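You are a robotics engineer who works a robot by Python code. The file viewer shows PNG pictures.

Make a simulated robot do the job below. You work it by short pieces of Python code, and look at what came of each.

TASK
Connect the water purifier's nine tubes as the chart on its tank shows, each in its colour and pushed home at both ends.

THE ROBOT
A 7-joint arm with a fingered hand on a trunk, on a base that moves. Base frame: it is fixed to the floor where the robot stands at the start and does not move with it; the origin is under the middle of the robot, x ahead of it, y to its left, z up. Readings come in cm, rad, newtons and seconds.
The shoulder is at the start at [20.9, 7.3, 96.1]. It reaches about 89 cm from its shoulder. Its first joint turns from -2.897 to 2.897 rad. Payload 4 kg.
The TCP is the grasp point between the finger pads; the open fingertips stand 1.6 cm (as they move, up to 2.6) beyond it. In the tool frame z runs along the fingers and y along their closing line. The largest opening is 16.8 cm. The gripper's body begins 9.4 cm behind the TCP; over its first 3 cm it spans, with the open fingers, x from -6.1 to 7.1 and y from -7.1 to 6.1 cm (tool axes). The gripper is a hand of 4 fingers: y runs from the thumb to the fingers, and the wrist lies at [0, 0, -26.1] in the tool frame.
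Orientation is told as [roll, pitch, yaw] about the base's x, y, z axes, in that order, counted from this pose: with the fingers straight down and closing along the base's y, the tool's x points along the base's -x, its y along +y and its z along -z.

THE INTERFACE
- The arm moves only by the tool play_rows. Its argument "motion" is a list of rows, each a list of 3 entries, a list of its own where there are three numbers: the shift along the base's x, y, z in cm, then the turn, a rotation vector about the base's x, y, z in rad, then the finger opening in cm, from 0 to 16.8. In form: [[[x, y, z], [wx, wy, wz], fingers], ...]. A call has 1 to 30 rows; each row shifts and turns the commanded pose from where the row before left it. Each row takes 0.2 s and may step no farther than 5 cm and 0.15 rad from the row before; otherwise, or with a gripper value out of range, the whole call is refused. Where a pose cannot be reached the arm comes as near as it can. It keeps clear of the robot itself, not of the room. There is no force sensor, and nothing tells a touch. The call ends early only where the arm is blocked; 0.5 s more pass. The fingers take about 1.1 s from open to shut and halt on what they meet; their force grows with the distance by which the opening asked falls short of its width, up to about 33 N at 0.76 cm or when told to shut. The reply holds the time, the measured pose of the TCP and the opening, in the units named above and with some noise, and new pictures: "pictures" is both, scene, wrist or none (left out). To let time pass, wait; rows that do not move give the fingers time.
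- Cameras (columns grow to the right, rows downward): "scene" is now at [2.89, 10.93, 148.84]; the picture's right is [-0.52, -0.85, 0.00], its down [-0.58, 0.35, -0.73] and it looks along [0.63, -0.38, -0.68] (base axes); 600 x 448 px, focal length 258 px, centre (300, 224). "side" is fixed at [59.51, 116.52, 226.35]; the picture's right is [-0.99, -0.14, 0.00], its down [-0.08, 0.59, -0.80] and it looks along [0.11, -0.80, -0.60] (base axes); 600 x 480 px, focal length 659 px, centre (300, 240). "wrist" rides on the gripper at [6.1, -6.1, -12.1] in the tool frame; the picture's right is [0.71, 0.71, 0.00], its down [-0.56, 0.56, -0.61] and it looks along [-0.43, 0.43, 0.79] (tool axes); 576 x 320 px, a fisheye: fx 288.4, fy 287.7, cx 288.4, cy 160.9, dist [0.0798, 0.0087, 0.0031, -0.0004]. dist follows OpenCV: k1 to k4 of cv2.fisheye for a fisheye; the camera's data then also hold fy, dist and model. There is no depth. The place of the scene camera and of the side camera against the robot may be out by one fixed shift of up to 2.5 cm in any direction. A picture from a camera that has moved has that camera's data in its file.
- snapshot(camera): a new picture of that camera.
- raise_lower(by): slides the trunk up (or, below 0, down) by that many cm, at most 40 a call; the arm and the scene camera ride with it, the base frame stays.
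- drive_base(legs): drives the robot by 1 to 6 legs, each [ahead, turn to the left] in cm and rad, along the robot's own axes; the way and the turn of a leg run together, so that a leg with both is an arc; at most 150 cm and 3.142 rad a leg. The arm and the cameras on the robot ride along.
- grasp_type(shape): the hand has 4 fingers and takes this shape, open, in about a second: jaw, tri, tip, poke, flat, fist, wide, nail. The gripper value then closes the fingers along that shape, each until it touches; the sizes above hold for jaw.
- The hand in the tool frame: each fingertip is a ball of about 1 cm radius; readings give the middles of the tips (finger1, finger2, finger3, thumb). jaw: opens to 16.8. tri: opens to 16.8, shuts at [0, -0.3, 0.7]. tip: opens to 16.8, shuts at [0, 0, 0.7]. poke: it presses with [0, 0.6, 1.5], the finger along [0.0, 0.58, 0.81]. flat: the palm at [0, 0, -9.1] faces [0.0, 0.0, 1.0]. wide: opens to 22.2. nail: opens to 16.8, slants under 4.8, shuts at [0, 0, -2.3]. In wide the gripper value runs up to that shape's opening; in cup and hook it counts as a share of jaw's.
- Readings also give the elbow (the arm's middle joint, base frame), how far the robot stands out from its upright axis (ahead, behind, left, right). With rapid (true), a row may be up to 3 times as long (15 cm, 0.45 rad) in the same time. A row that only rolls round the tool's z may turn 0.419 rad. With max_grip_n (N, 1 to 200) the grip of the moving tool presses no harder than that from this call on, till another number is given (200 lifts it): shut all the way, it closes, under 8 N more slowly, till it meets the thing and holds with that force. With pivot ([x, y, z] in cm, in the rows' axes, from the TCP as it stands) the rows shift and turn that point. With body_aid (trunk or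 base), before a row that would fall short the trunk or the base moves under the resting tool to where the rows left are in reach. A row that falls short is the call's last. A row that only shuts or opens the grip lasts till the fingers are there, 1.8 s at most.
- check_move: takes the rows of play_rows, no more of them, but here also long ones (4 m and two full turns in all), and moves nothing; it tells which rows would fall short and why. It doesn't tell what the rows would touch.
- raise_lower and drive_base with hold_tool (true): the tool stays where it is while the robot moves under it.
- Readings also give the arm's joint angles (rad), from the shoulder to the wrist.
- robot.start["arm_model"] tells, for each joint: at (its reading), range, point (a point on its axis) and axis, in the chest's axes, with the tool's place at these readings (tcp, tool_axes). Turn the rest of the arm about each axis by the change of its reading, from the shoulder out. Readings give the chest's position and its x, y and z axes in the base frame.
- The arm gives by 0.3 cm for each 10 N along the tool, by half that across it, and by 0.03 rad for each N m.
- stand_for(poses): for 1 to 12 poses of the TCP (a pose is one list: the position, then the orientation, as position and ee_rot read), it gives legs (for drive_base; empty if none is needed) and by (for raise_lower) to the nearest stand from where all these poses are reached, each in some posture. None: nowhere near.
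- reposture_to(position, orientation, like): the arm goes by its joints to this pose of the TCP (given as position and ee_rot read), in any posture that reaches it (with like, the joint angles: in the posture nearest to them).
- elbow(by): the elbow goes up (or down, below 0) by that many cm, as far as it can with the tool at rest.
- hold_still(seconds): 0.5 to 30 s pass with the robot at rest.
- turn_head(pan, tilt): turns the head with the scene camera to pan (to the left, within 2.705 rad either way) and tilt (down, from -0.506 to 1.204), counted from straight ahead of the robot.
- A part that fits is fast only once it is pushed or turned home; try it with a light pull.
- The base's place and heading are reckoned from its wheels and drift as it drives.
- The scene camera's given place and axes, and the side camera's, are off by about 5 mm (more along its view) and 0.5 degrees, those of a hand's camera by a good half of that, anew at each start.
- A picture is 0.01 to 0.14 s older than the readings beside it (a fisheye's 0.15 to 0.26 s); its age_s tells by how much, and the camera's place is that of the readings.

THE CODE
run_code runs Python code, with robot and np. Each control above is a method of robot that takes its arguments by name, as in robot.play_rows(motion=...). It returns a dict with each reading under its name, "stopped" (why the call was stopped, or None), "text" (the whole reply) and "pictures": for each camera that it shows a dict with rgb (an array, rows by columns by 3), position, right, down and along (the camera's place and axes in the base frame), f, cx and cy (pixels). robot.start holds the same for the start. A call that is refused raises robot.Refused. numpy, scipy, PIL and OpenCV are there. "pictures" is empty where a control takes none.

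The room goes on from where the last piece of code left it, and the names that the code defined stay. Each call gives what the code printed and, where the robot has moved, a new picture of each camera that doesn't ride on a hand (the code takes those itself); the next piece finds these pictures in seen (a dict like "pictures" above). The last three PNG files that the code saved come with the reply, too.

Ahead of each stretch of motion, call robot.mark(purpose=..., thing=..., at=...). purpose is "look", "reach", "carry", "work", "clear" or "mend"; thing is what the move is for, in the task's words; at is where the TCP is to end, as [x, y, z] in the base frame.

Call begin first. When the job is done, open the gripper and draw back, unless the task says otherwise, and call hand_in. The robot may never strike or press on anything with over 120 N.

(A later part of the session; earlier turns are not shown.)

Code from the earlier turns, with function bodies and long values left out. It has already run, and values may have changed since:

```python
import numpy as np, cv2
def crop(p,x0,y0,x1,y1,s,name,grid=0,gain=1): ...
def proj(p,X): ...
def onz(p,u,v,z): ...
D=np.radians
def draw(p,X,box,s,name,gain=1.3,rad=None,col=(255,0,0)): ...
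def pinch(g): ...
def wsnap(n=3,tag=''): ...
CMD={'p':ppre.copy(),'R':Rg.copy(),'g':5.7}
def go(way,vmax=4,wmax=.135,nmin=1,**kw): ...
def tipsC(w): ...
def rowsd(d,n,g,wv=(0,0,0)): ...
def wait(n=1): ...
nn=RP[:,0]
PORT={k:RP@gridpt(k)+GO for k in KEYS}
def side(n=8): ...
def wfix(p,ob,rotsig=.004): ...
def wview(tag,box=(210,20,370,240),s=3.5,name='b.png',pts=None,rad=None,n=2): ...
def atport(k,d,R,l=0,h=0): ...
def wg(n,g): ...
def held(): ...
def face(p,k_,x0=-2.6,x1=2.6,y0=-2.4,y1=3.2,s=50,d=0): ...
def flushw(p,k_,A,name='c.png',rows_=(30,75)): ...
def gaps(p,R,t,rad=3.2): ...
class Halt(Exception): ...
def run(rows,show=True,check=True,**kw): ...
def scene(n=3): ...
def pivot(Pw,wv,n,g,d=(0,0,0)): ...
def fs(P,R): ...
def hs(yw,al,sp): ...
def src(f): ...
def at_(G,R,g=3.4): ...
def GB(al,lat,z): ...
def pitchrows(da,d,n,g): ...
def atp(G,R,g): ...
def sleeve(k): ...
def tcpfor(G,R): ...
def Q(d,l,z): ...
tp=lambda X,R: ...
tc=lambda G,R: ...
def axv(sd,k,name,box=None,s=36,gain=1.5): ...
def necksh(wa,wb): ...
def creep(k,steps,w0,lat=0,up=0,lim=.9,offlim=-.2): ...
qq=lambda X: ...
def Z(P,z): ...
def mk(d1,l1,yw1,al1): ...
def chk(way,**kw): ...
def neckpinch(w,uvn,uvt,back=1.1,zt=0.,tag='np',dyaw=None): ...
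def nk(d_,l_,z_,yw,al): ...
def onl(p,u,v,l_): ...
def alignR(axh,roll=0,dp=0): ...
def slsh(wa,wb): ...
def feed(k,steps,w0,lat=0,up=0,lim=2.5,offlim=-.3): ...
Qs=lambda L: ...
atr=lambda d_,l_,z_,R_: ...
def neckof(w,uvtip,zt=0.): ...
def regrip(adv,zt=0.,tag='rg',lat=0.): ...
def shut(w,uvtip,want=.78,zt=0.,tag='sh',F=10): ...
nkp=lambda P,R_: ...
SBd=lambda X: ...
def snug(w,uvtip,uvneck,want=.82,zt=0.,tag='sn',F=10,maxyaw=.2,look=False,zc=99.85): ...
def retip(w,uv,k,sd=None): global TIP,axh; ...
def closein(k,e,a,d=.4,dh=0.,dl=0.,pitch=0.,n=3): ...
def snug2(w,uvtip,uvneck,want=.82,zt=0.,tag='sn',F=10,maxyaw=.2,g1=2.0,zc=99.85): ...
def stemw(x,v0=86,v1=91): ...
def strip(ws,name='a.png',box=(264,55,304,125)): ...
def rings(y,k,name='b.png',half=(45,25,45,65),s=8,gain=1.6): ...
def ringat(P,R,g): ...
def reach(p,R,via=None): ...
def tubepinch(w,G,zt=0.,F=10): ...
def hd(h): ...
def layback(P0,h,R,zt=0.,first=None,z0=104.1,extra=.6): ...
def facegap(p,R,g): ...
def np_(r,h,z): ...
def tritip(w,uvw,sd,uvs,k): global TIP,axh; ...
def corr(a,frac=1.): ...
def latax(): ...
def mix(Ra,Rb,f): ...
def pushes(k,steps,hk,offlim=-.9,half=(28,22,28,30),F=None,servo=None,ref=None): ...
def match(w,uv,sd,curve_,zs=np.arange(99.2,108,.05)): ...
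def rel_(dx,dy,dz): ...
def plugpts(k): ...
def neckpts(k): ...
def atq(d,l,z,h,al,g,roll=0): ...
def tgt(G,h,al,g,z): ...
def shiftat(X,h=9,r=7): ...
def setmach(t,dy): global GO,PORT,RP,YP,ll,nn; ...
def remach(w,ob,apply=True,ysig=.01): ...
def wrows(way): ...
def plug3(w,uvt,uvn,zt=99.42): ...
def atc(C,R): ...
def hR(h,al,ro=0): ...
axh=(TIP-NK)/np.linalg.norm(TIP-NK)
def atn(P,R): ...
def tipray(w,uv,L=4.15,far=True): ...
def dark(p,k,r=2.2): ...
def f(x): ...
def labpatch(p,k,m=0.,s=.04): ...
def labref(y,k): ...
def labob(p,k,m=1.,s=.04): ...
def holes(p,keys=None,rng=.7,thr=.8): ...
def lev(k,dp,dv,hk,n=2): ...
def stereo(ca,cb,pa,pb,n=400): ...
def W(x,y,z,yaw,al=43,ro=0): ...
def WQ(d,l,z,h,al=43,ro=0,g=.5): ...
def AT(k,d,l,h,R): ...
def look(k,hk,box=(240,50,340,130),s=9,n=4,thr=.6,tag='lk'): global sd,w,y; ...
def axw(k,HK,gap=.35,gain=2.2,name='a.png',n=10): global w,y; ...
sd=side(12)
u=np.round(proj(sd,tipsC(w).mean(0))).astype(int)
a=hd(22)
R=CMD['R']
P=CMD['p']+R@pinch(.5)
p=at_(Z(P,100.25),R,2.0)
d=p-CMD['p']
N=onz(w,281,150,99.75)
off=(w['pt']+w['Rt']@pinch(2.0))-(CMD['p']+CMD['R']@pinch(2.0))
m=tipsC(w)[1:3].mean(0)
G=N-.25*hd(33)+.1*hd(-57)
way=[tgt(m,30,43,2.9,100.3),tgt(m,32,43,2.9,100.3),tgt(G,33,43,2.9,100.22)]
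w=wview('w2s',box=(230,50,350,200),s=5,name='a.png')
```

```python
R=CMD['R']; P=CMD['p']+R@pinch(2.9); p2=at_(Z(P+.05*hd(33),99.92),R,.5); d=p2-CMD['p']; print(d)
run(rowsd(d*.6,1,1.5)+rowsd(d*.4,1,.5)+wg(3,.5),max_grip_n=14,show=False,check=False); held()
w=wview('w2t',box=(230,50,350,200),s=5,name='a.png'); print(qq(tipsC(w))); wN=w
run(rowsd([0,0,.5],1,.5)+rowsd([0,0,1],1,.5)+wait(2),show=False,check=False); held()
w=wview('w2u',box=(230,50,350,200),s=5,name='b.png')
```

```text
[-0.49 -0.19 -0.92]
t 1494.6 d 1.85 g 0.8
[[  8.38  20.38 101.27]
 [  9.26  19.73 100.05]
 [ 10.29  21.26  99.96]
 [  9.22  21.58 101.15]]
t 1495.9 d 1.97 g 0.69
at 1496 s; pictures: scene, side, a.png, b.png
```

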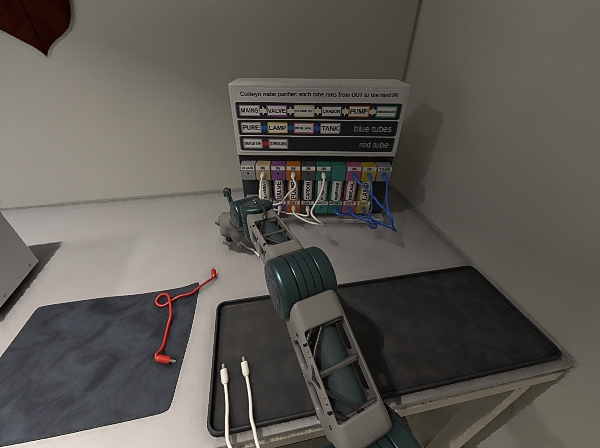

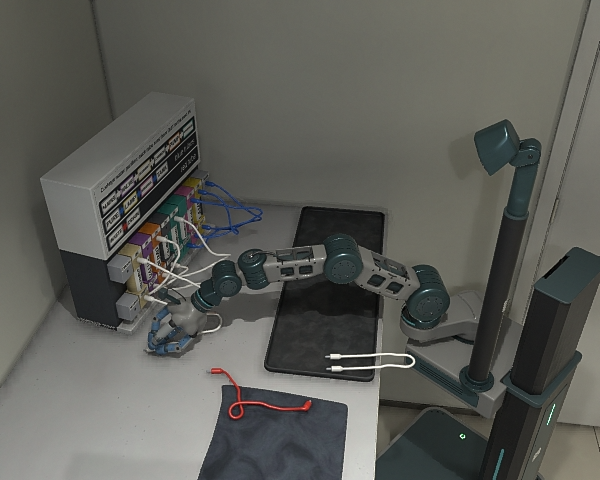

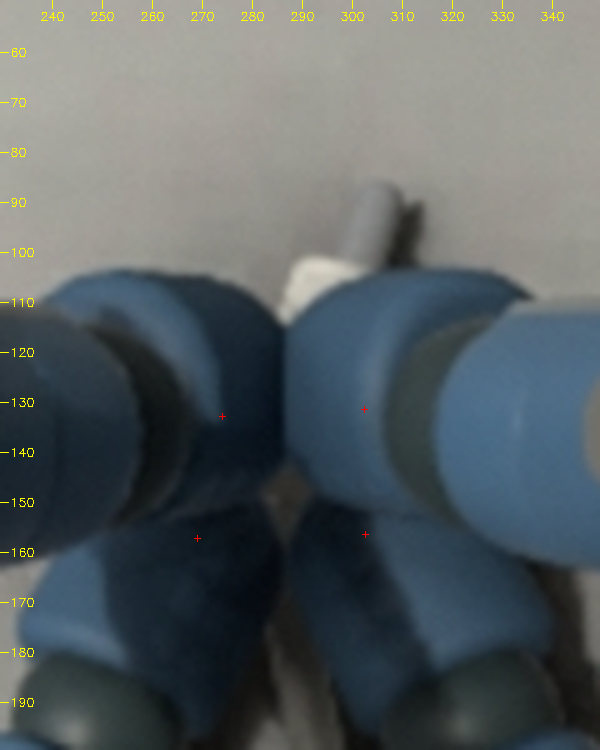

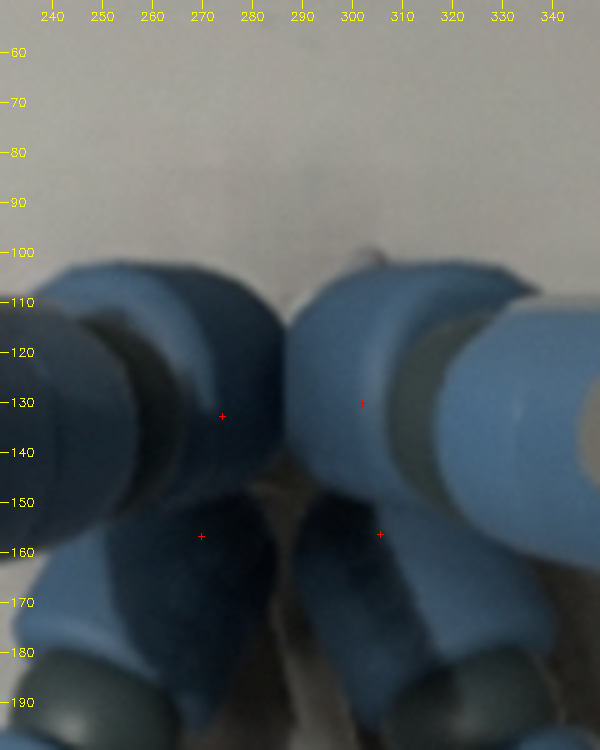

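```python
run(rowsd(-.2*hd(20)+[0,0,-1.0],1,.5)+rowsd([0,0,-.55],1,.5)+wait(1),show=False,check=False)
run(wg(3,.5),max_grip_n=28,show=False,check=False); held()
w=wview('w2v',box=(230,50,350,200),s=5,name='a.png'); print(qq(tipsC(w))); wN=w
run(rowsd([0,0,.5],1,.5)+rowsd([0,0,1],1,.5)+wait(2),show=False,check=False); held()
w=wview('w2w',box=(230,50,350,200),s=5,name='b.png'); print(qq(tipsC(w)))
```

```text
t 1498.2 d 1.8 g 0.54
[[  8.26  20.32 101.42]
 [  9.28  19.76 100.07]
 [ 10.26  21.27 100.04]
 [  9.23  22.01 101.37]]
t 1499.3 d 1.81 g 0.48
[[  8.08  20.25 102.56]
 [  9.1   19.69 101.22]
 [ 10.06  21.22 101.21]
 [  9.05  21.94 102.52]]
at 1499 s; pictures: scene, side, a.png, b.png
```

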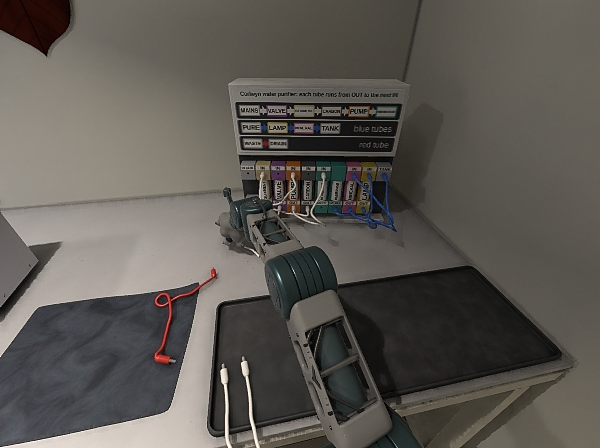

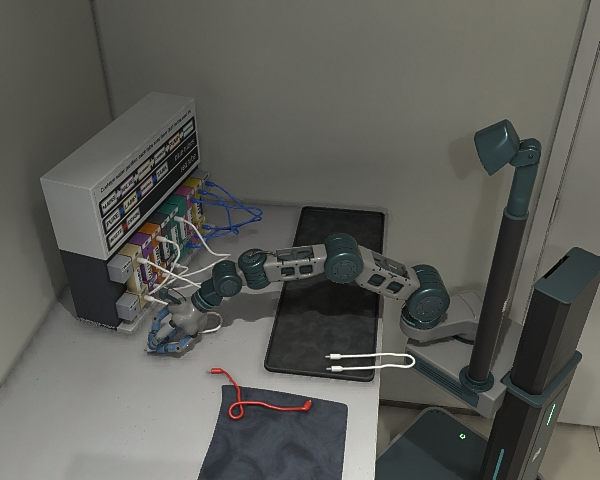

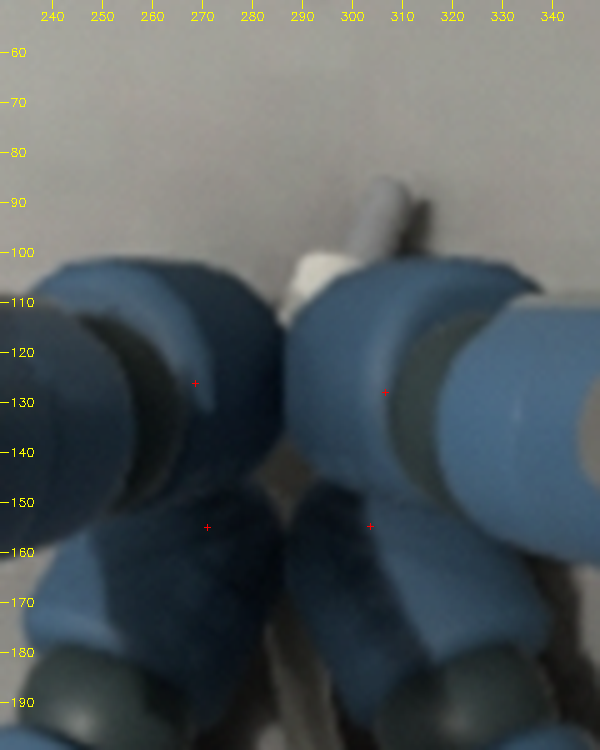

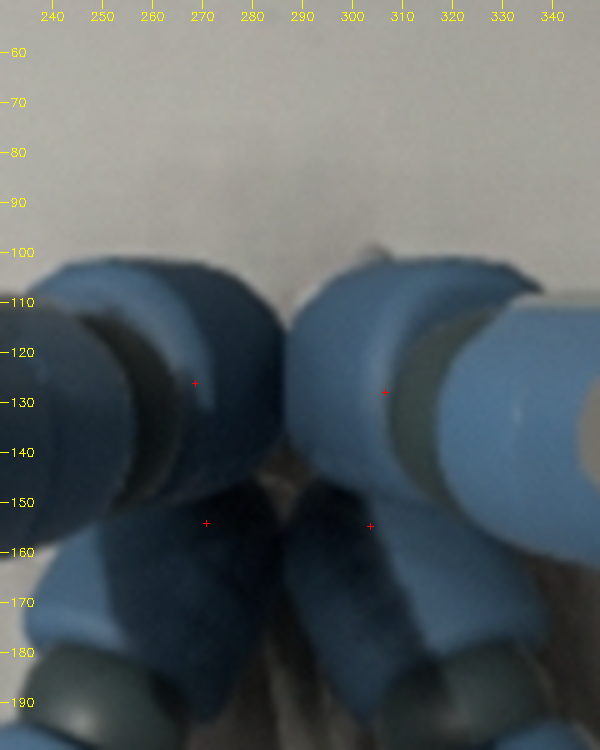

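```python
run(rowsd(-.2*hd(20)+[0,0,-1.0],1,.5)+rowsd([0,0,-.5],1,.5)+wait(1),show=False,check=False)
R=CMD['R']; P=CMD['p']+R@pinch(.5); p=at_(Z(P,100.12),R,1.9); d=p-CMD['p']
run(rowsd(d*.6,1,1.4)+rowsd(d*.4,1,1.9)+wg(1,1.9)+rowsd(.9*hd(-70)-.1*hd(33),2,1.9,(0,0,D(-3)))+wg(2,1.9),show=False,check=False,max_grip_n=12)
w=wview('w2x',box=(230,50,350,200),s=5,name='b.png'); print(qq(tipsC(w)))
```

```text
[[  7.43  19.19 101.83]
 [  9.03  18.28 100.02]
 [ 10.34  20.58 100.02]
 [  8.72  21.47 101.81]]
at 1502 s; pictures: scene, side, b.png
```

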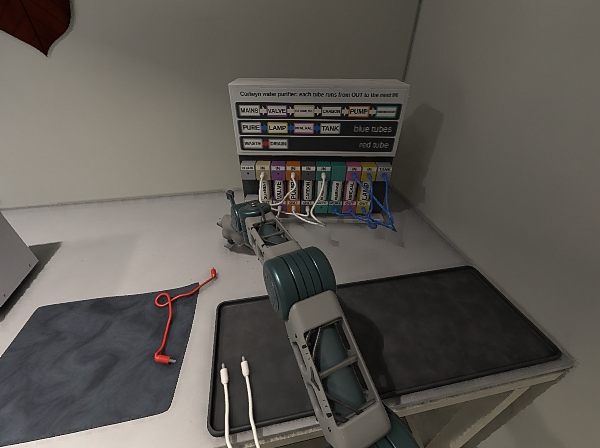

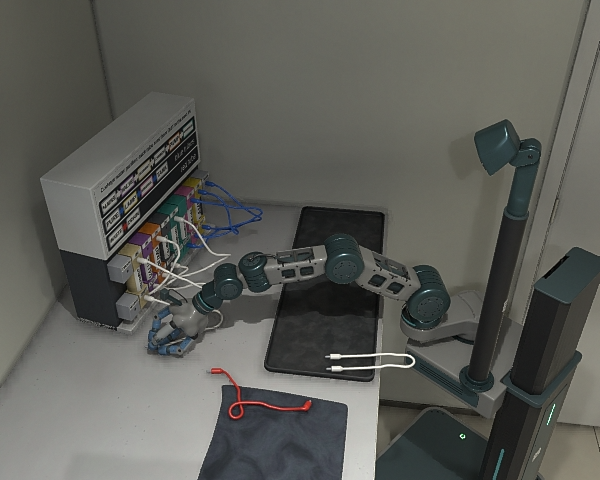

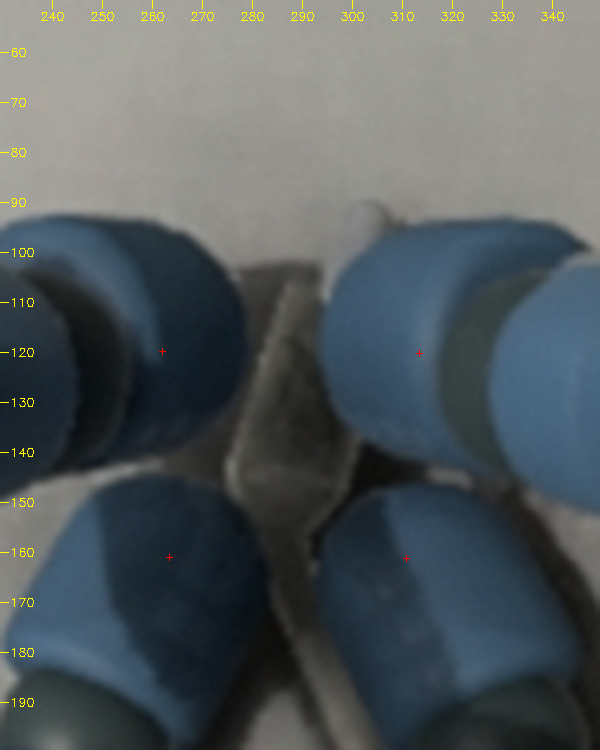

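```python
R=CMD['R']; P=CMD['p']+R@pinch(1.9); p2=at_(Z(P-.3*hd(35),99.92),R,.5); d=p2-CMD['p']
run(rowsd(d*.6,1,1.3)+rowsd(d*.4,1,.5)+wg(3,.5),max_grip_n=10,show=False,check=False); held()
off=np.array([-.35,-.5,0]); P0=Q(9.1,20.2,100)+4.0*hd(48)
way=[tgt(Q(9.6,19.6,100),31,43,.5,101.5),tgt(Q(8.6,20.8,100),36,43,.5,104),tgt(P0,43,43,.5,104.9)]
print(chk(way,vmax=1.6,wmax=.07)); go(way,vmax=1.6,wmax=.07,show=False); run(wait(3),show=False); held()
w=wview('w2y',box=(230,50,350,220),s=5,name='a.png'); print(qq(tipsC(w)))
sd=side(12); u=np.round(proj(sd,tipsC(w).mean(0))).astype(int); draw(sd,tipsC(w),(u[0]-28,u[1]-15,u[0]+22,u[1]+35),16,'b.png',1.2)
```

```text
t 1503.8 d 2.03 g 1.48
would fall short: row 6, 7 (row 6: the arm can't take that pose from this posture; short by 1.5 cm and 0.052 r /7
Traceback (most recent call last):
  File "code719", line 5, in <module>
    print(chk(way,vmax=1.6,wmax=.07)); go(way,vmax=1.6,wmax=.07,show=False); run(wait(3),show=False); held()
                                       ~~^^^^^^^^^^^^^^^^^^^^^^^^^^^^^^^^^^
  File "code17", line 22, in go
    def go(way,vmax=4,wmax=.135,nmin=1,**kw): return run(plan(way,vmax,wmax,nmin),**kw)
                                                     ~~~^^^^^^^^^^^^^^^^^^^^^^^^^^^^^^^
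  File "code225", line 5, in run
    if not t.startswith('every row'): raise Halt('NOT RUN: '+t[:400])
                                      ^^^^^^^^^^^^^^^^^^^^^^^^^^^^^^^
Halt: NOT RUN: would fall short: row 6, 7 (row 6: the arm can't take that pose from this posture; short by 1.5 cm and 0.052 rad; no clear posture reaches the last pose from here; it does with the base 10.0 cm ahead and 0.0 to the left; it does with the tool turned by [0.14, -0.227, 0.0] rad about the base axes; with body_aid the robot looks for a place from which the rows are in reach)
fingertips at the last pos
at 1504 s; pictures: scene, side
```

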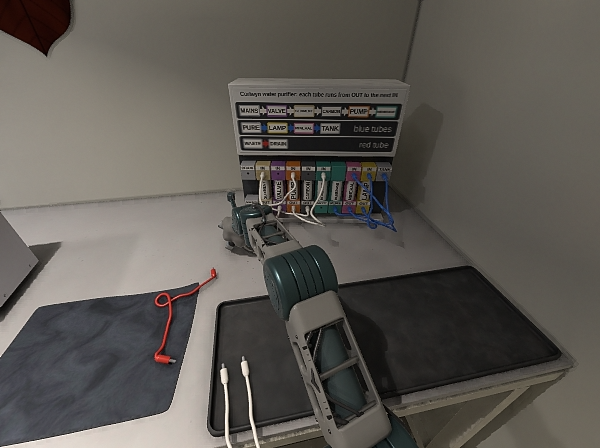

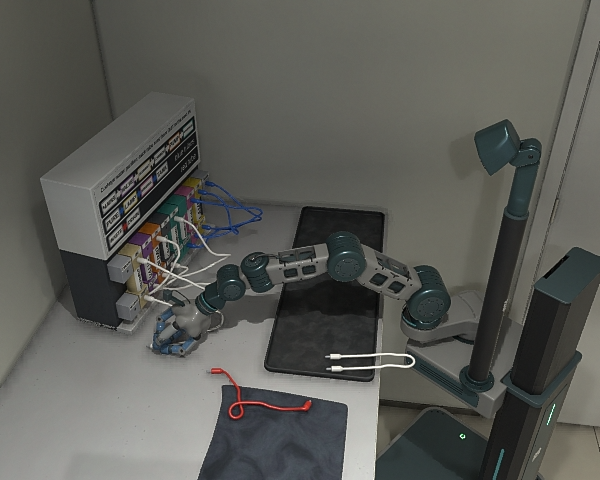

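```python
w=wview('w2z',box=(230,50,350,200),s=5,name='a.png'); wN=w
P0=Q(9.6,19.8,100)+3.8*hd(48)
for al in (43,38,34):
    way=[tgt(Q(9.6,19.6,100),31,43,.5,101.5),tgt(Q(8.8,20.6,100),35,(43+al)/2,.5,104),tgt(P0,42,al,.5,104.9)]; print(al,chk(way,vmax=1.6,wmax=.07))
run(rowsd([0,0,.5],1,.5)+rowsd([0,0,1.2],1,.5)+wait(2),show=False,check=False); held()
w=wview('w2z2',box=(230,50,350,200),s=5,name='b.png'); print(qq(tipsC(w)))
```

```text
43 would fall short: row 5, 6 (row 5: the arm can't take that pose from this posture; short by 0.6 cm and 0.017 r /6
38 ok
34 ok
t 1508.3 d 2.07 g 0.82
[[  8.48  19.19 102.55]
 [  9.36  18.44 101.29]
 [ 10.43  20.21 101.24]
 [  9.28  20.56 102.7 ]]
at 1508 s; pictures: scene, side, a.png, b.png
```

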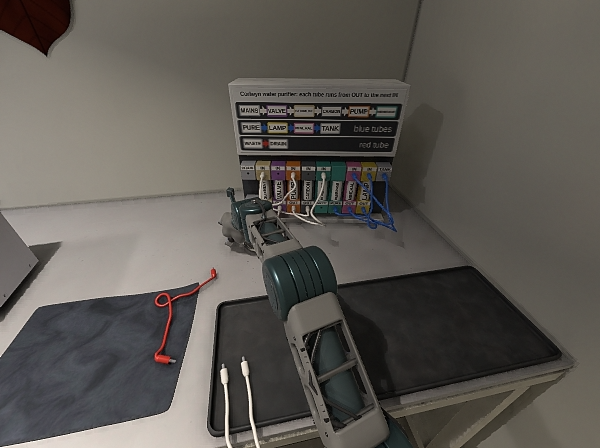

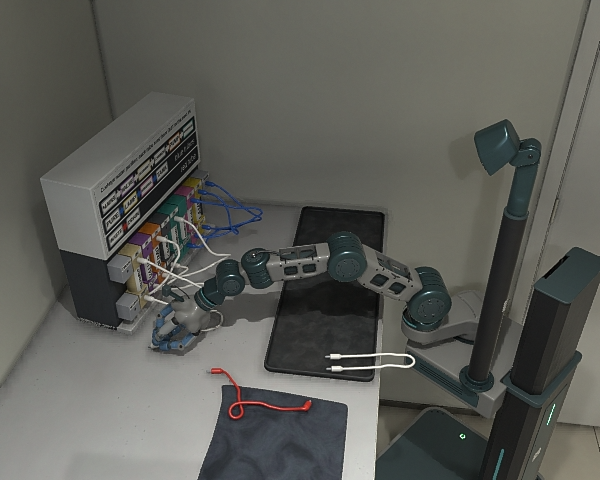

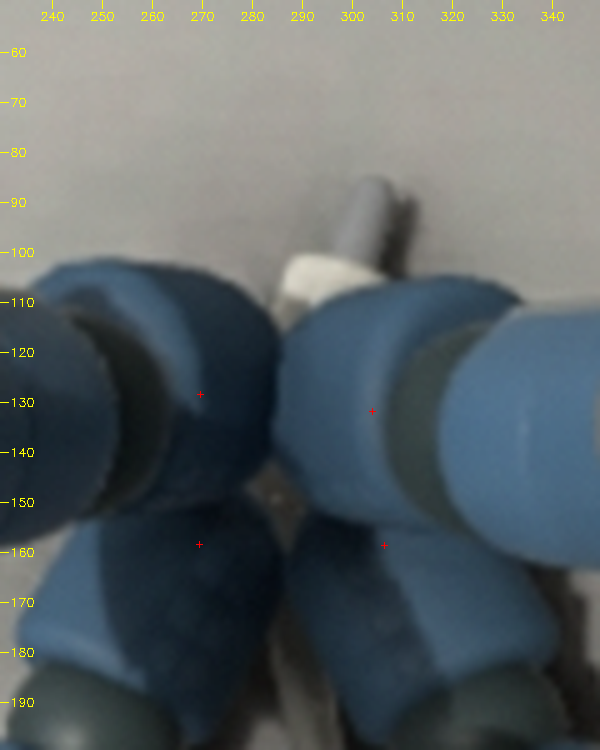

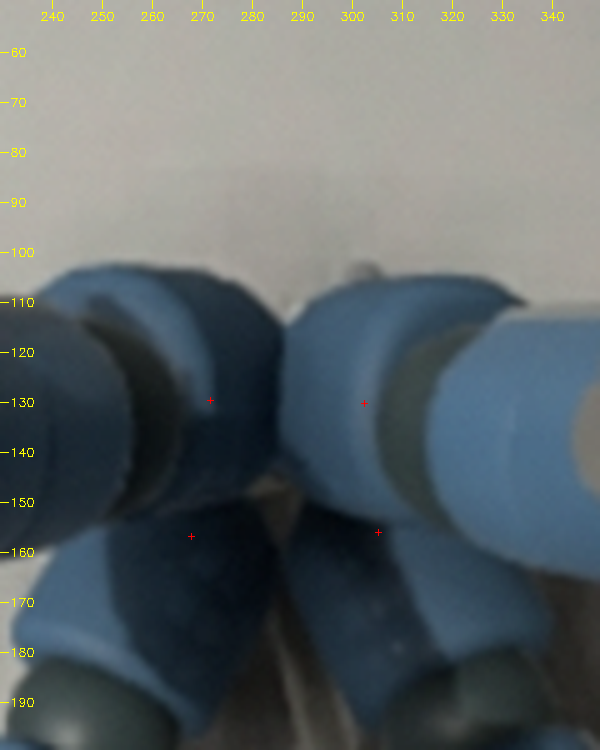

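```python
way=[tgt(Q(8.8,20.6,100),35,40,.5,104),tgt(P0,42,37,.5,105)]
go(way,vmax=1.6,wmax=.07,show=False); run(wait(3),show=False); held()
w=wview('w2y',box=(230,50,350,220),s=5,name='a.png'); print(qq(tipsC(w)))
sd=side(12); u=np.round(proj(sd,tipsC(w).mean(0))).astype(int); draw(sd,tipsC(w),(u[0]-28,u[1]-15,u[0]+22,u[1]+35),16,'b.png',1.2)
```

```text
t 1510.9 d 1.85 g 0.75
[[  5.93  22.72 106.32]
 [  6.42  22.   104.84]
 [  7.78  23.25 104.99]
 [  6.81  23.86 106.37]]
at 1511 s; pictures: scene, side, a.png, b.png
```

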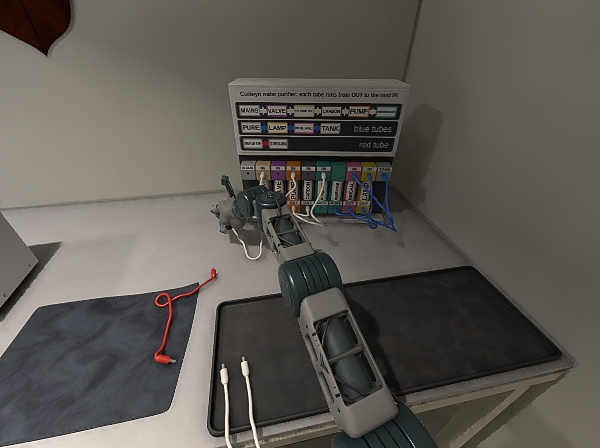

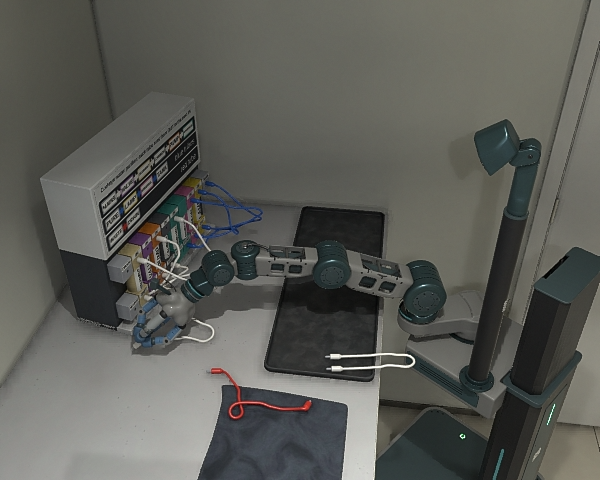

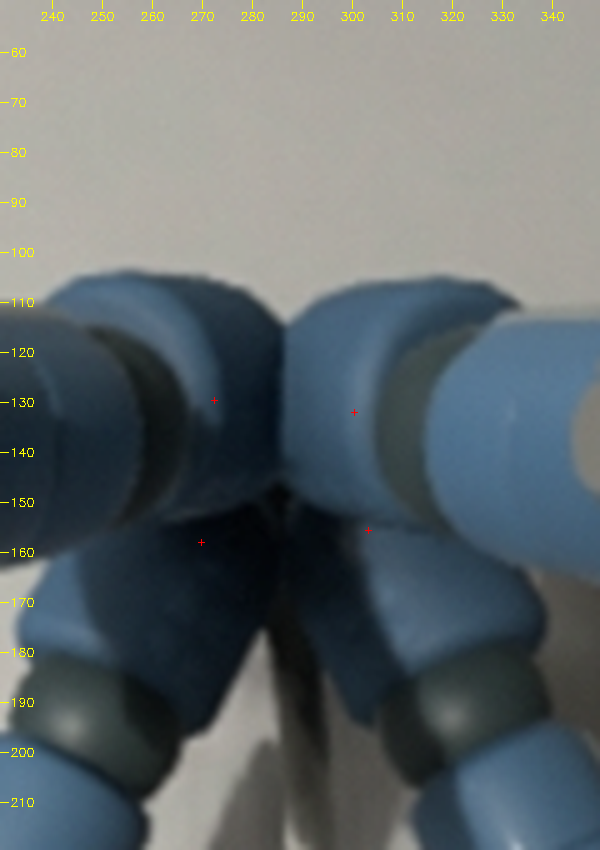

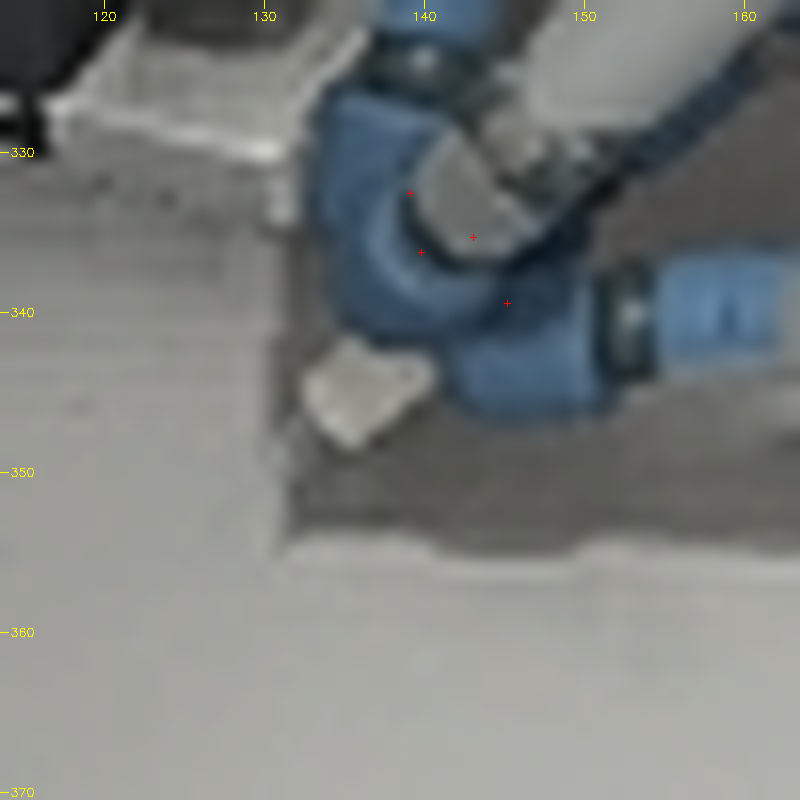

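```python
m=tipsC(w)[1:3].mean(0); Nk=m+.5*hd(42)-[0,0,.3]
best=sorted((np.linalg.norm(proj(sd,Nk+4.15*(np.cos(D(p_))*hd(h_)+[0,0,np.sin(D(p_))]))-[131,348.7]),p_,h_) for p_ in range(-80,0,3) for h_ in (27,35,42,49,57)); print(best[:6])
way=[tgt(P0,42,38,.5,102.8),tgt(P0-.9*hd(45),42,40,.5,101.5),tgt(P0-1.9*hd(45),42,41,.5,100.6),tgt(P0-2.6*hd(45),42,42,.5,99.95)]
print(chk(way,vmax=1.3,wmax=.07))
go(way,vmax=1.3,wmax=.07,show=False); run(wait(2),show=False); held()
w=wview('w2aa',box=(230,50,350,220),s=5,name='a.png'); print(qq(tipsC(w)))
```

```text
[(np.float64(0.4315995059469447), -38, 35), (np.float64(0.4479665967818955), -41, 35), (np.float64(0.6976684646417767), -38, 42), (np.float64(0.7043448714131478), -35, 42), (np.float64(1.1212561139160429), -35, 35), (np.float64(1.1653139617521213), -44, 35)]
ok
t 1513.0 d 1.85 g 0.76
[[  7.88  21.14 101.45]
 [  8.46  20.35 100.04]
 [  9.81  21.6  100.2 ]
 [  8.76  22.29 101.49]]
at 1513 s; pictures: scene, side, a.png
```

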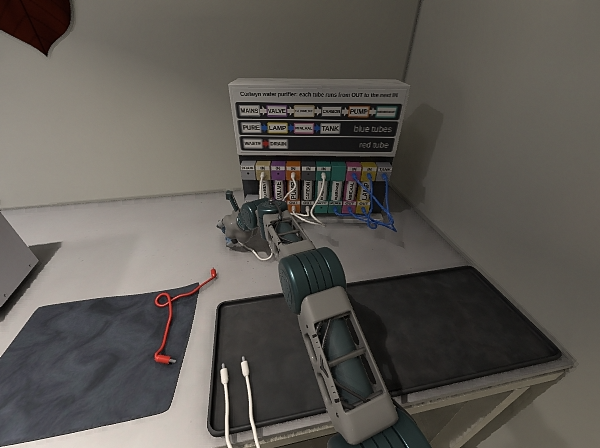

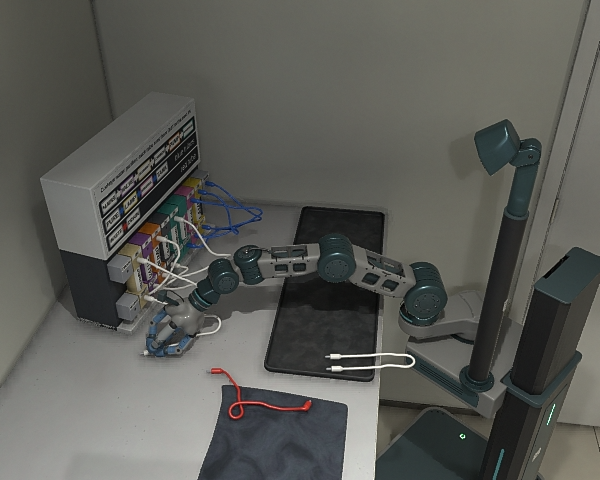

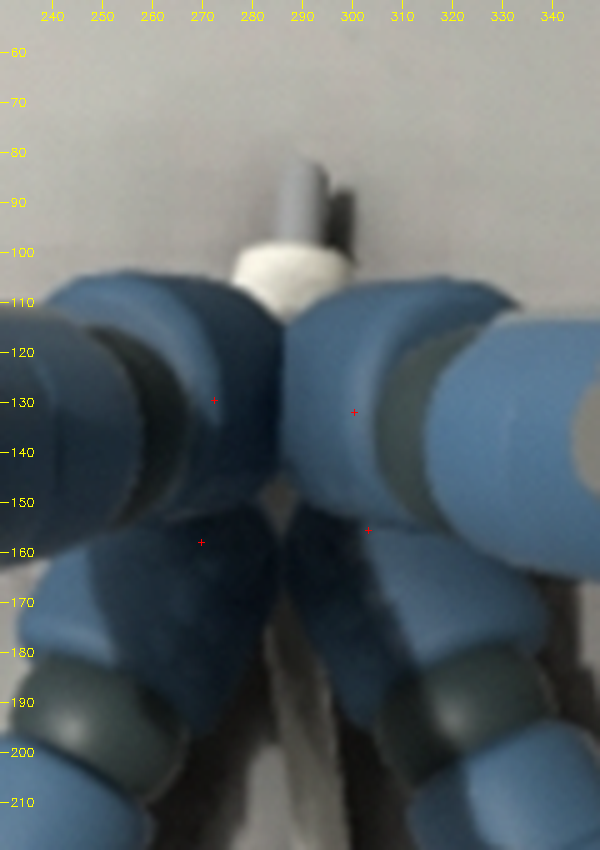

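```python
N,a,al=neckof(w,(290,82)); NK=w['Rt'].T@(N-w['pt']); wN=w
run(wg(3,.5),max_grip_n=22,show=False,check=False); held()
robot.mark(purpose='carry',thing='white tube, second plug to CARBON IN',at=[float(x) for x in PORT['t4']-6*nn+[0,0,1]])
run(rowsd([0,0,.5],1,.5)+rowsd([0,0,2],2,.5)+wait(2),show=False,check=False); held()
w=wview('w2ab',box=(230,50,350,200),s=5,name='a.png'); print(qq(tipsC(w)))
```

```text
neck ahead of tips 0.52 h 0.37 hand [-0.89 -0.15  1.24]
t 1513.7 d 1.85 g 0.76
t 1515.2 d 2.02 g 0.46
[[  7.81  20.96 103.68]
 [  8.43  20.17 102.23]
 [  9.86  21.6  102.14]
 [  8.89  22.38 103.58]]
at 1515 s; pictures: scene, side, a.png
```

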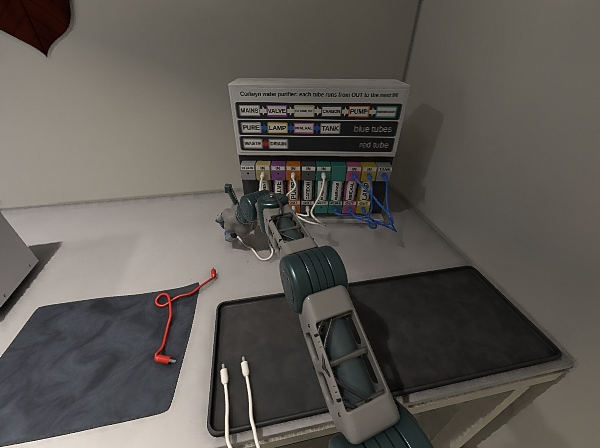

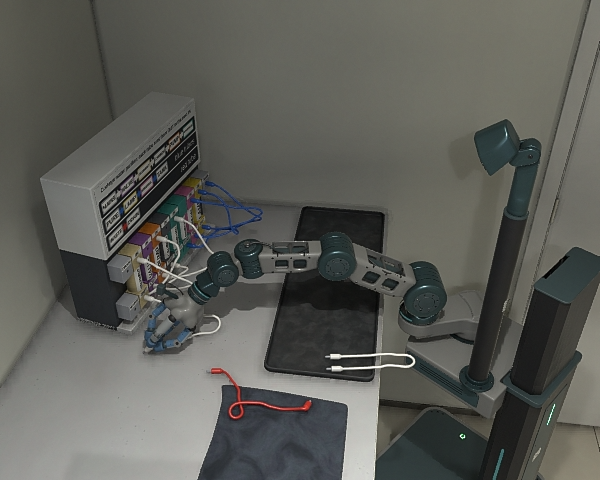

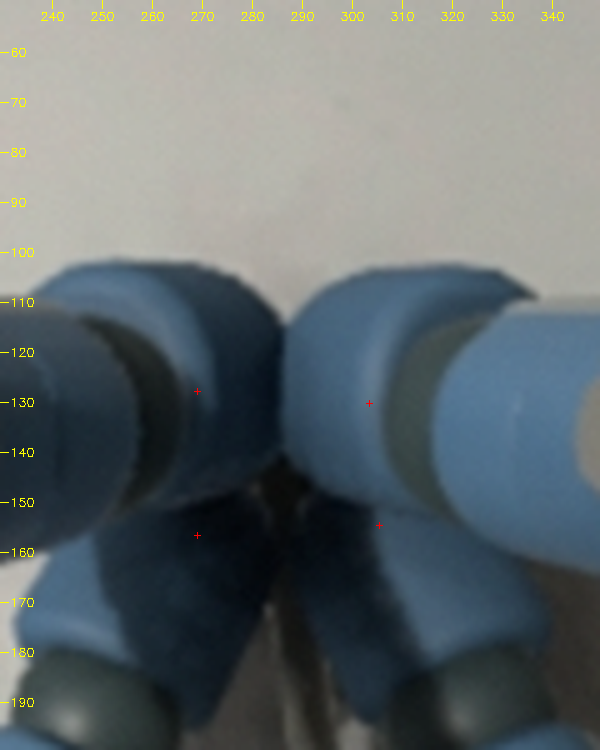

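```python
way=[tgt(Q(10,21,100),38,34,.5,106),tgt(Q(11,21,100),28,20,.5,109)]
go(way,vmax=1.8,wmax=.07,show=False); run(wait(3),show=False); held()
w=wview('w2ac',box=(230,50,350,220),s=5,name='a.png'); print(qq(tipsC(w)))
sd=side(16); Nk=w['pt']+w['Rt']@NK; u=np.round(proj(sd,Nk)).astype(int); draw(sd,[Nk],(u[0]-22,u[1]-14,u[0]+28,u[1]+22),20,'b.png',1.2)
sc=scene(10); u=np.round(proj(sc,Nk)).astype(int); draw(sc,[Nk],(u[0]-22,u[1]-18,u[0]+28,u[1]+22),18,'c.png',1.2)
```

```text
t 1518.5 d 1.75 g 0.46
[[ 10.06  20.61 110.47]
 [ 10.52  20.24 108.77]
 [ 11.39  21.76 108.63]
 [ 10.88  22.16 110.4 ]]
at 1519 s; pictures: scene, side, a.png, b.png, c.png
```

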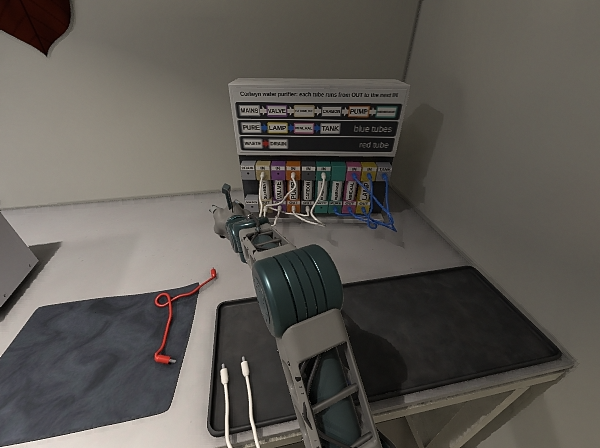

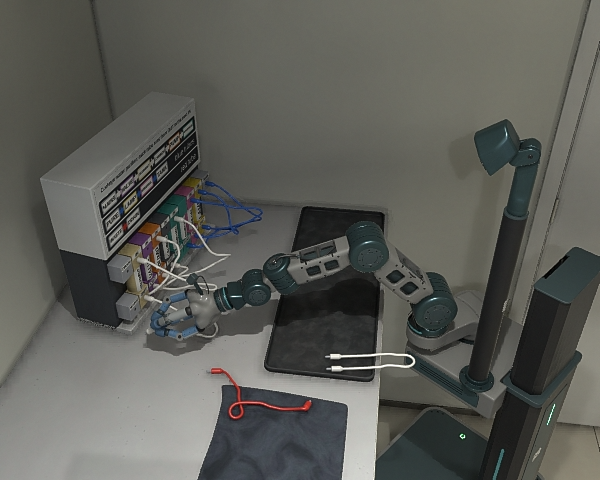

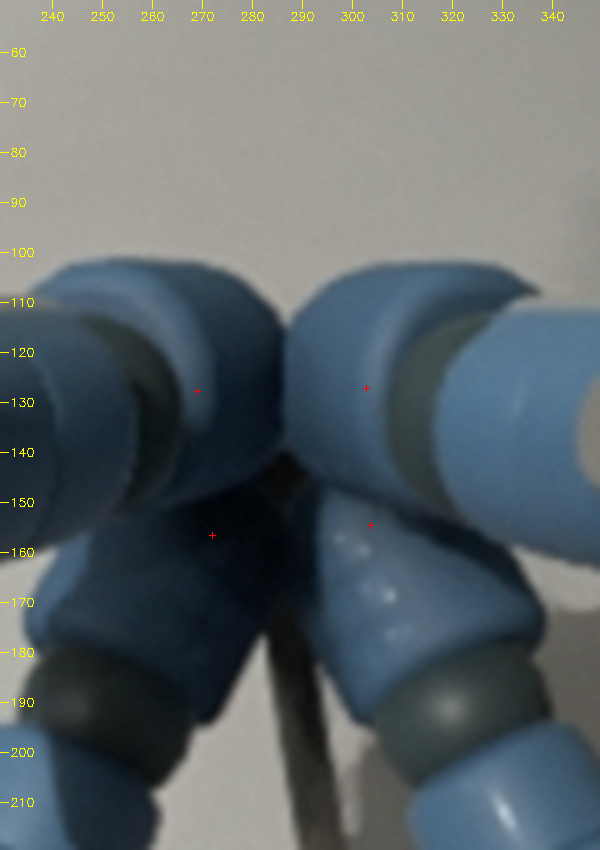

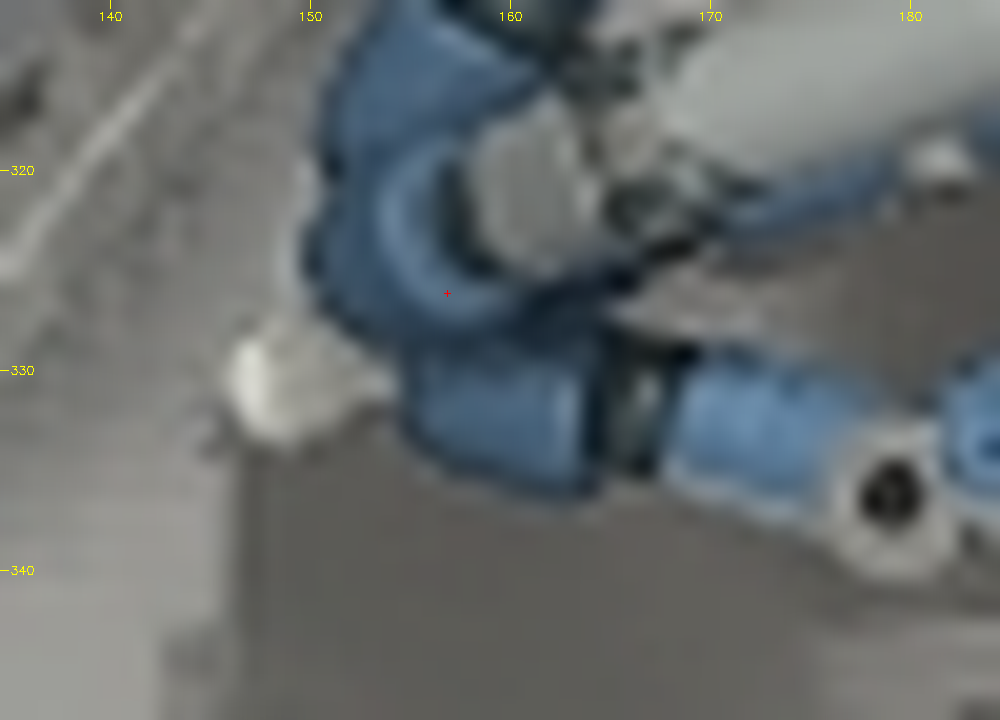

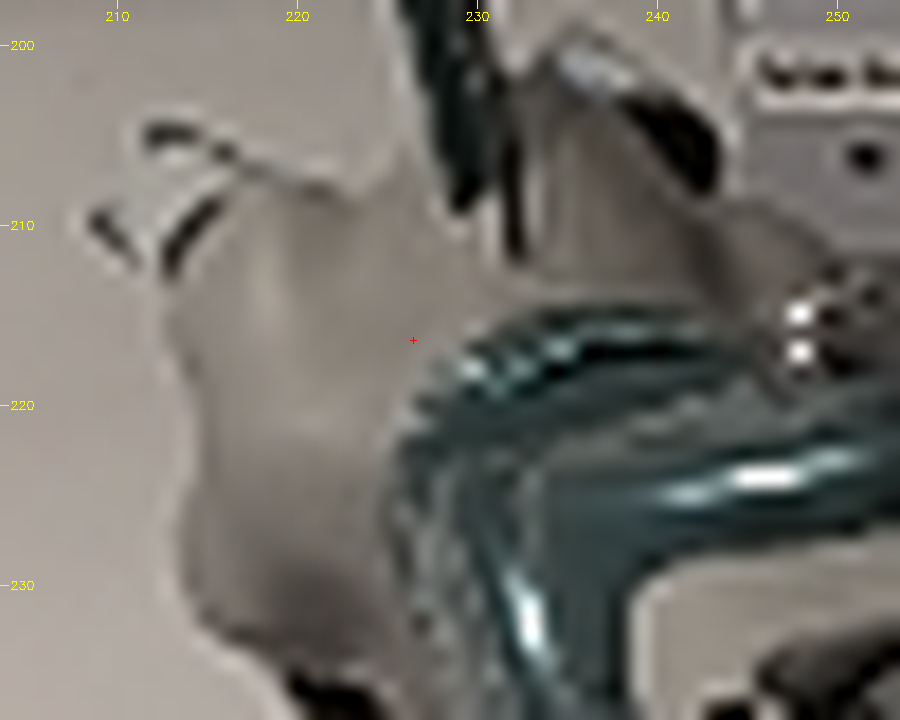

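```python
def hang(Nk,uv,h0):
    b=sorted((round(float(np.linalg.norm(proj(sd,Nk+4.15*(np.cos(D(p_))*hd(h_)+[0,0,np.sin(D(p_))]))-uv)),2),p_,h_) for p_ in range(-90,30,2) for h_ in (h0-10,h0-5,h0,h0+5,h0+10)); print(b[:6])
hang(Nk,[144.7,333.6],28)
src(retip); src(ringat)
```

```text
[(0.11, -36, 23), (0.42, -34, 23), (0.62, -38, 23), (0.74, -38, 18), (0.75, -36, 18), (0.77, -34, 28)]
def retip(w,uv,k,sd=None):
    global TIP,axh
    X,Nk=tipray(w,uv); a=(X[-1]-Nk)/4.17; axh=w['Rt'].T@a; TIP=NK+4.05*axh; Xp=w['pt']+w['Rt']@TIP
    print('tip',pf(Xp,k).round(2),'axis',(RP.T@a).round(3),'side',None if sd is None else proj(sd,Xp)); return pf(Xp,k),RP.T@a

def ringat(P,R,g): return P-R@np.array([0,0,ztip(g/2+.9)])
at 1519 s; pictures: none, as the robot has not moved
```

```python
k='t4'
way=[WQ(13,19.5,115,18,18),WQ(12,16,123,8,16),WQ(10,8,126,3,15),WQ(7.5,-1,126.3,0,15),WQ(5.5,-4.6,126,0,15)]
print(chk(way+[WQ(2.5,-5,125,0,15),WQ(2.6,-5,119.5,0,8)],vmax=2.4,wmax=.06))
go(way,vmax=2.2,wmax=.06,show=False); run(wait(2),show=False); held()
w=wsnap(4,'w2ad'); ob=holes(w,['t4','t2'],thr=.7); y=wfix(w,ob) if ob else w; print(ob,y.get('corr')); draw(y,tipsC(y),(170,20,400,240),4,'a.png',1.5)
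sd=side(14); Nk=y['pt']+y['Rt']@NK; u=np.round(proj(sd,Nk)).astype(int); draw(sd,[Nk],(u[0]-22,u[1]-14,u[0]+28,u[1]+22),20,'b.png',1.2); print(qq(Nk))
```

```text
ok
t 1523.6 d 1.64 g 0.41
{} None
[[  5.69  -5.12 125.67]]
at 1524 s; pictures: scene, side, a.png, b.png
```

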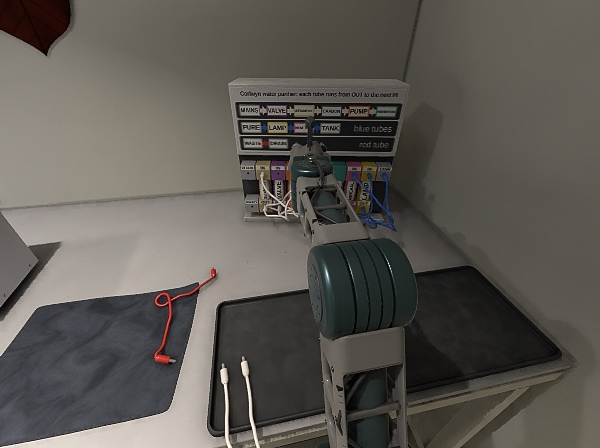

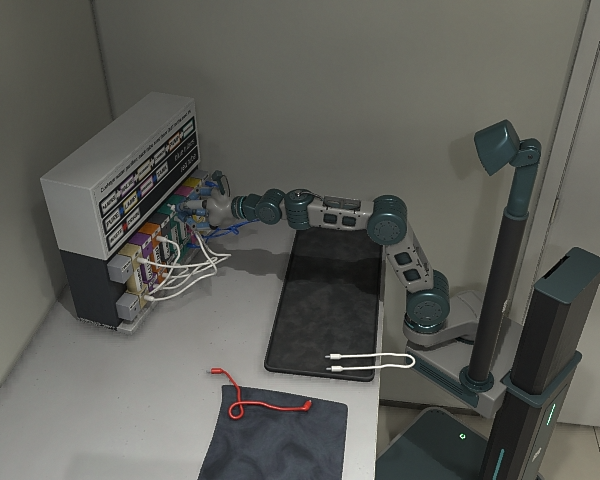

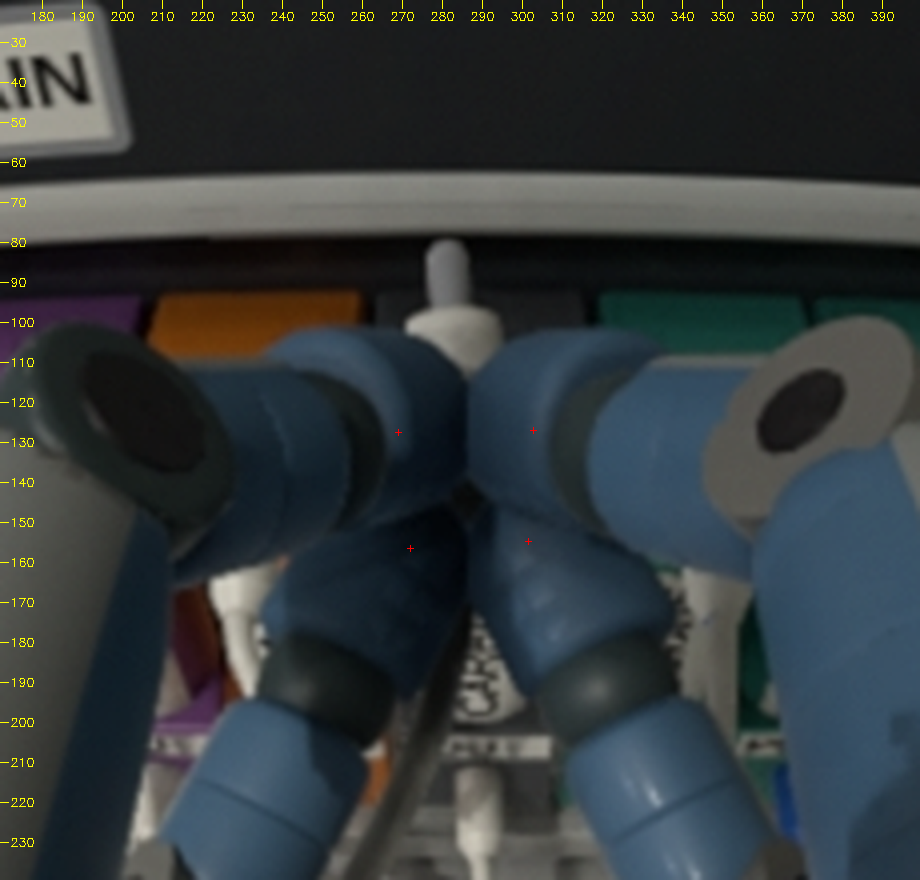

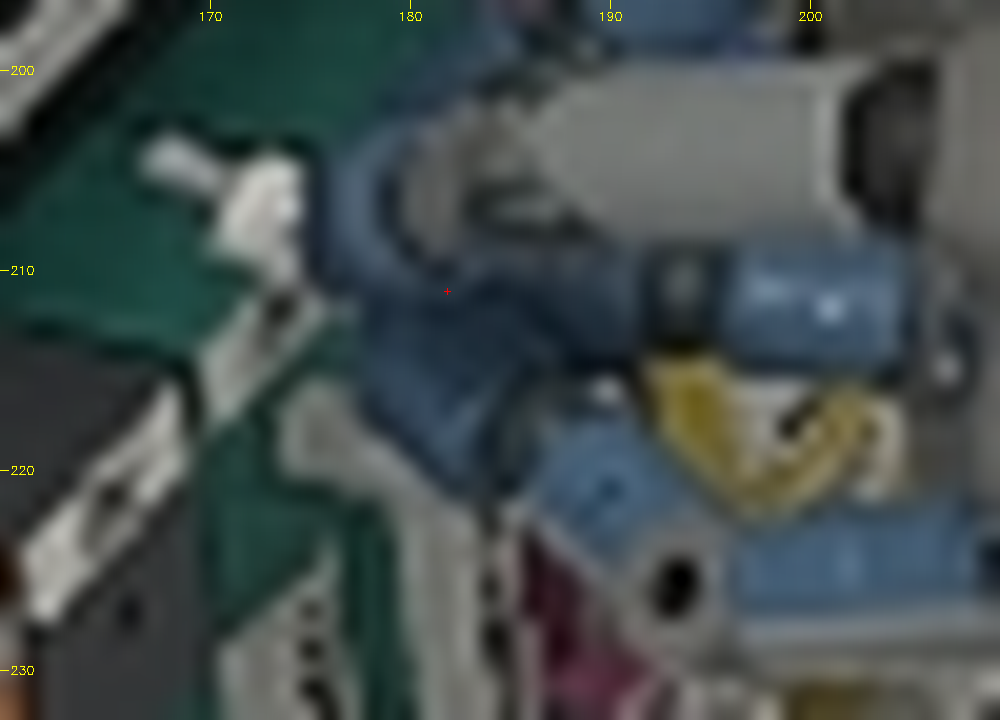

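```python
e,a=tritip(y,(281.5,81.3),sd,(166.8,204.2),k)
offh=np.array([-.15,-.4,-.2]); 
for ro in (0,8,14,20):
    Rf=alignR(axh,ro,-3); print(ro,reach(atport(k,-1.6,Rf),Rf))
Rf=alignR(axh,14,-3)
way=[(atn(Q(6.5,-4.8,124),mix(CMD['R'],Rf,.5)),mix(CMD['R'],Rf,.5),.5),AT(k,1.9,0,1.2,Rf),AT(k,1.7,0,.1,Rf)]
print(chk(way,vmax=1.5,wmax=.06))
```

```text
tip [-1.64  0.4   8.29] res [0.02, 0.02] len 4.41 axis [0.92 0.12 0.38] rel 37.2 6.8
0 ok
8 ok
14 ok
20 ok
ok
at 1524 s; pictures: scene, side
```

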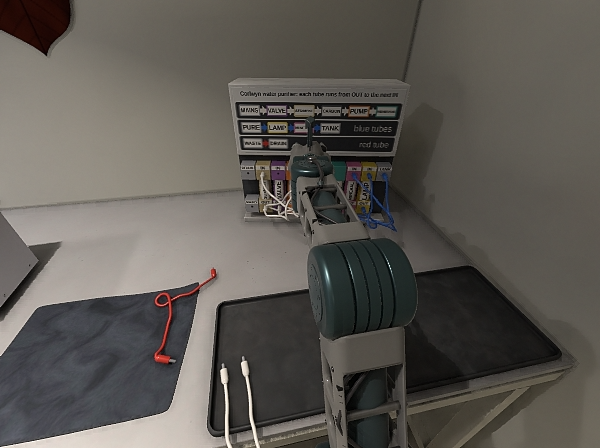

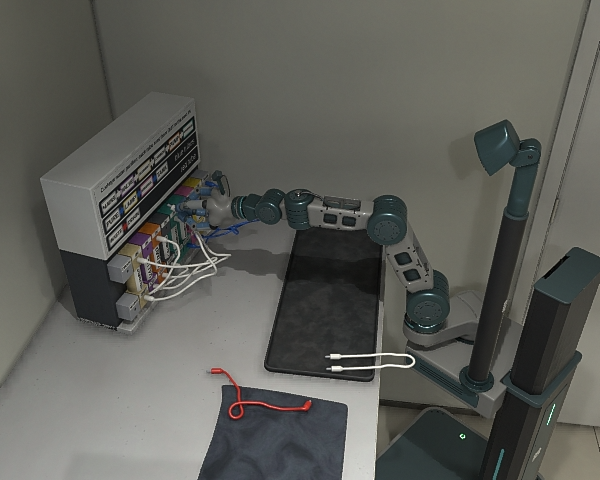

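```python
Rf=alignR(axh,6,0); Rm=mix(CMD['R'],Rf,.5)
way=[(atn(Q(6.5,-4.8,123.5),Rm),Rm,.5),AT(k,1.9,0,1.2,Rf),AT(k,1.7,0,.1,Rf)]
go(way,vmax=1.5,wmax=.05,show=False); run(wait(2),show=False); held()
look(k,['t4','t2'],box=(245,40,335,130),s=9,thr=.55)
u=np.round(proj(sd,PORT[k])).astype(int); crop(sd,u[0]-5,u[1]-9,u[0]+21,u[1]+11,34,'b.png',grid=2,gain=1.5)
```

```text
t 1526.8 d 1.64 g 0.49
['t4', 't2'] tip [-1.73  0.14  0.12] NK [-6.15  0.13  0.08] off [-0.09 -0.28 -0.17]
at 1527 s; pictures: scene, side, a.png, b.png
```

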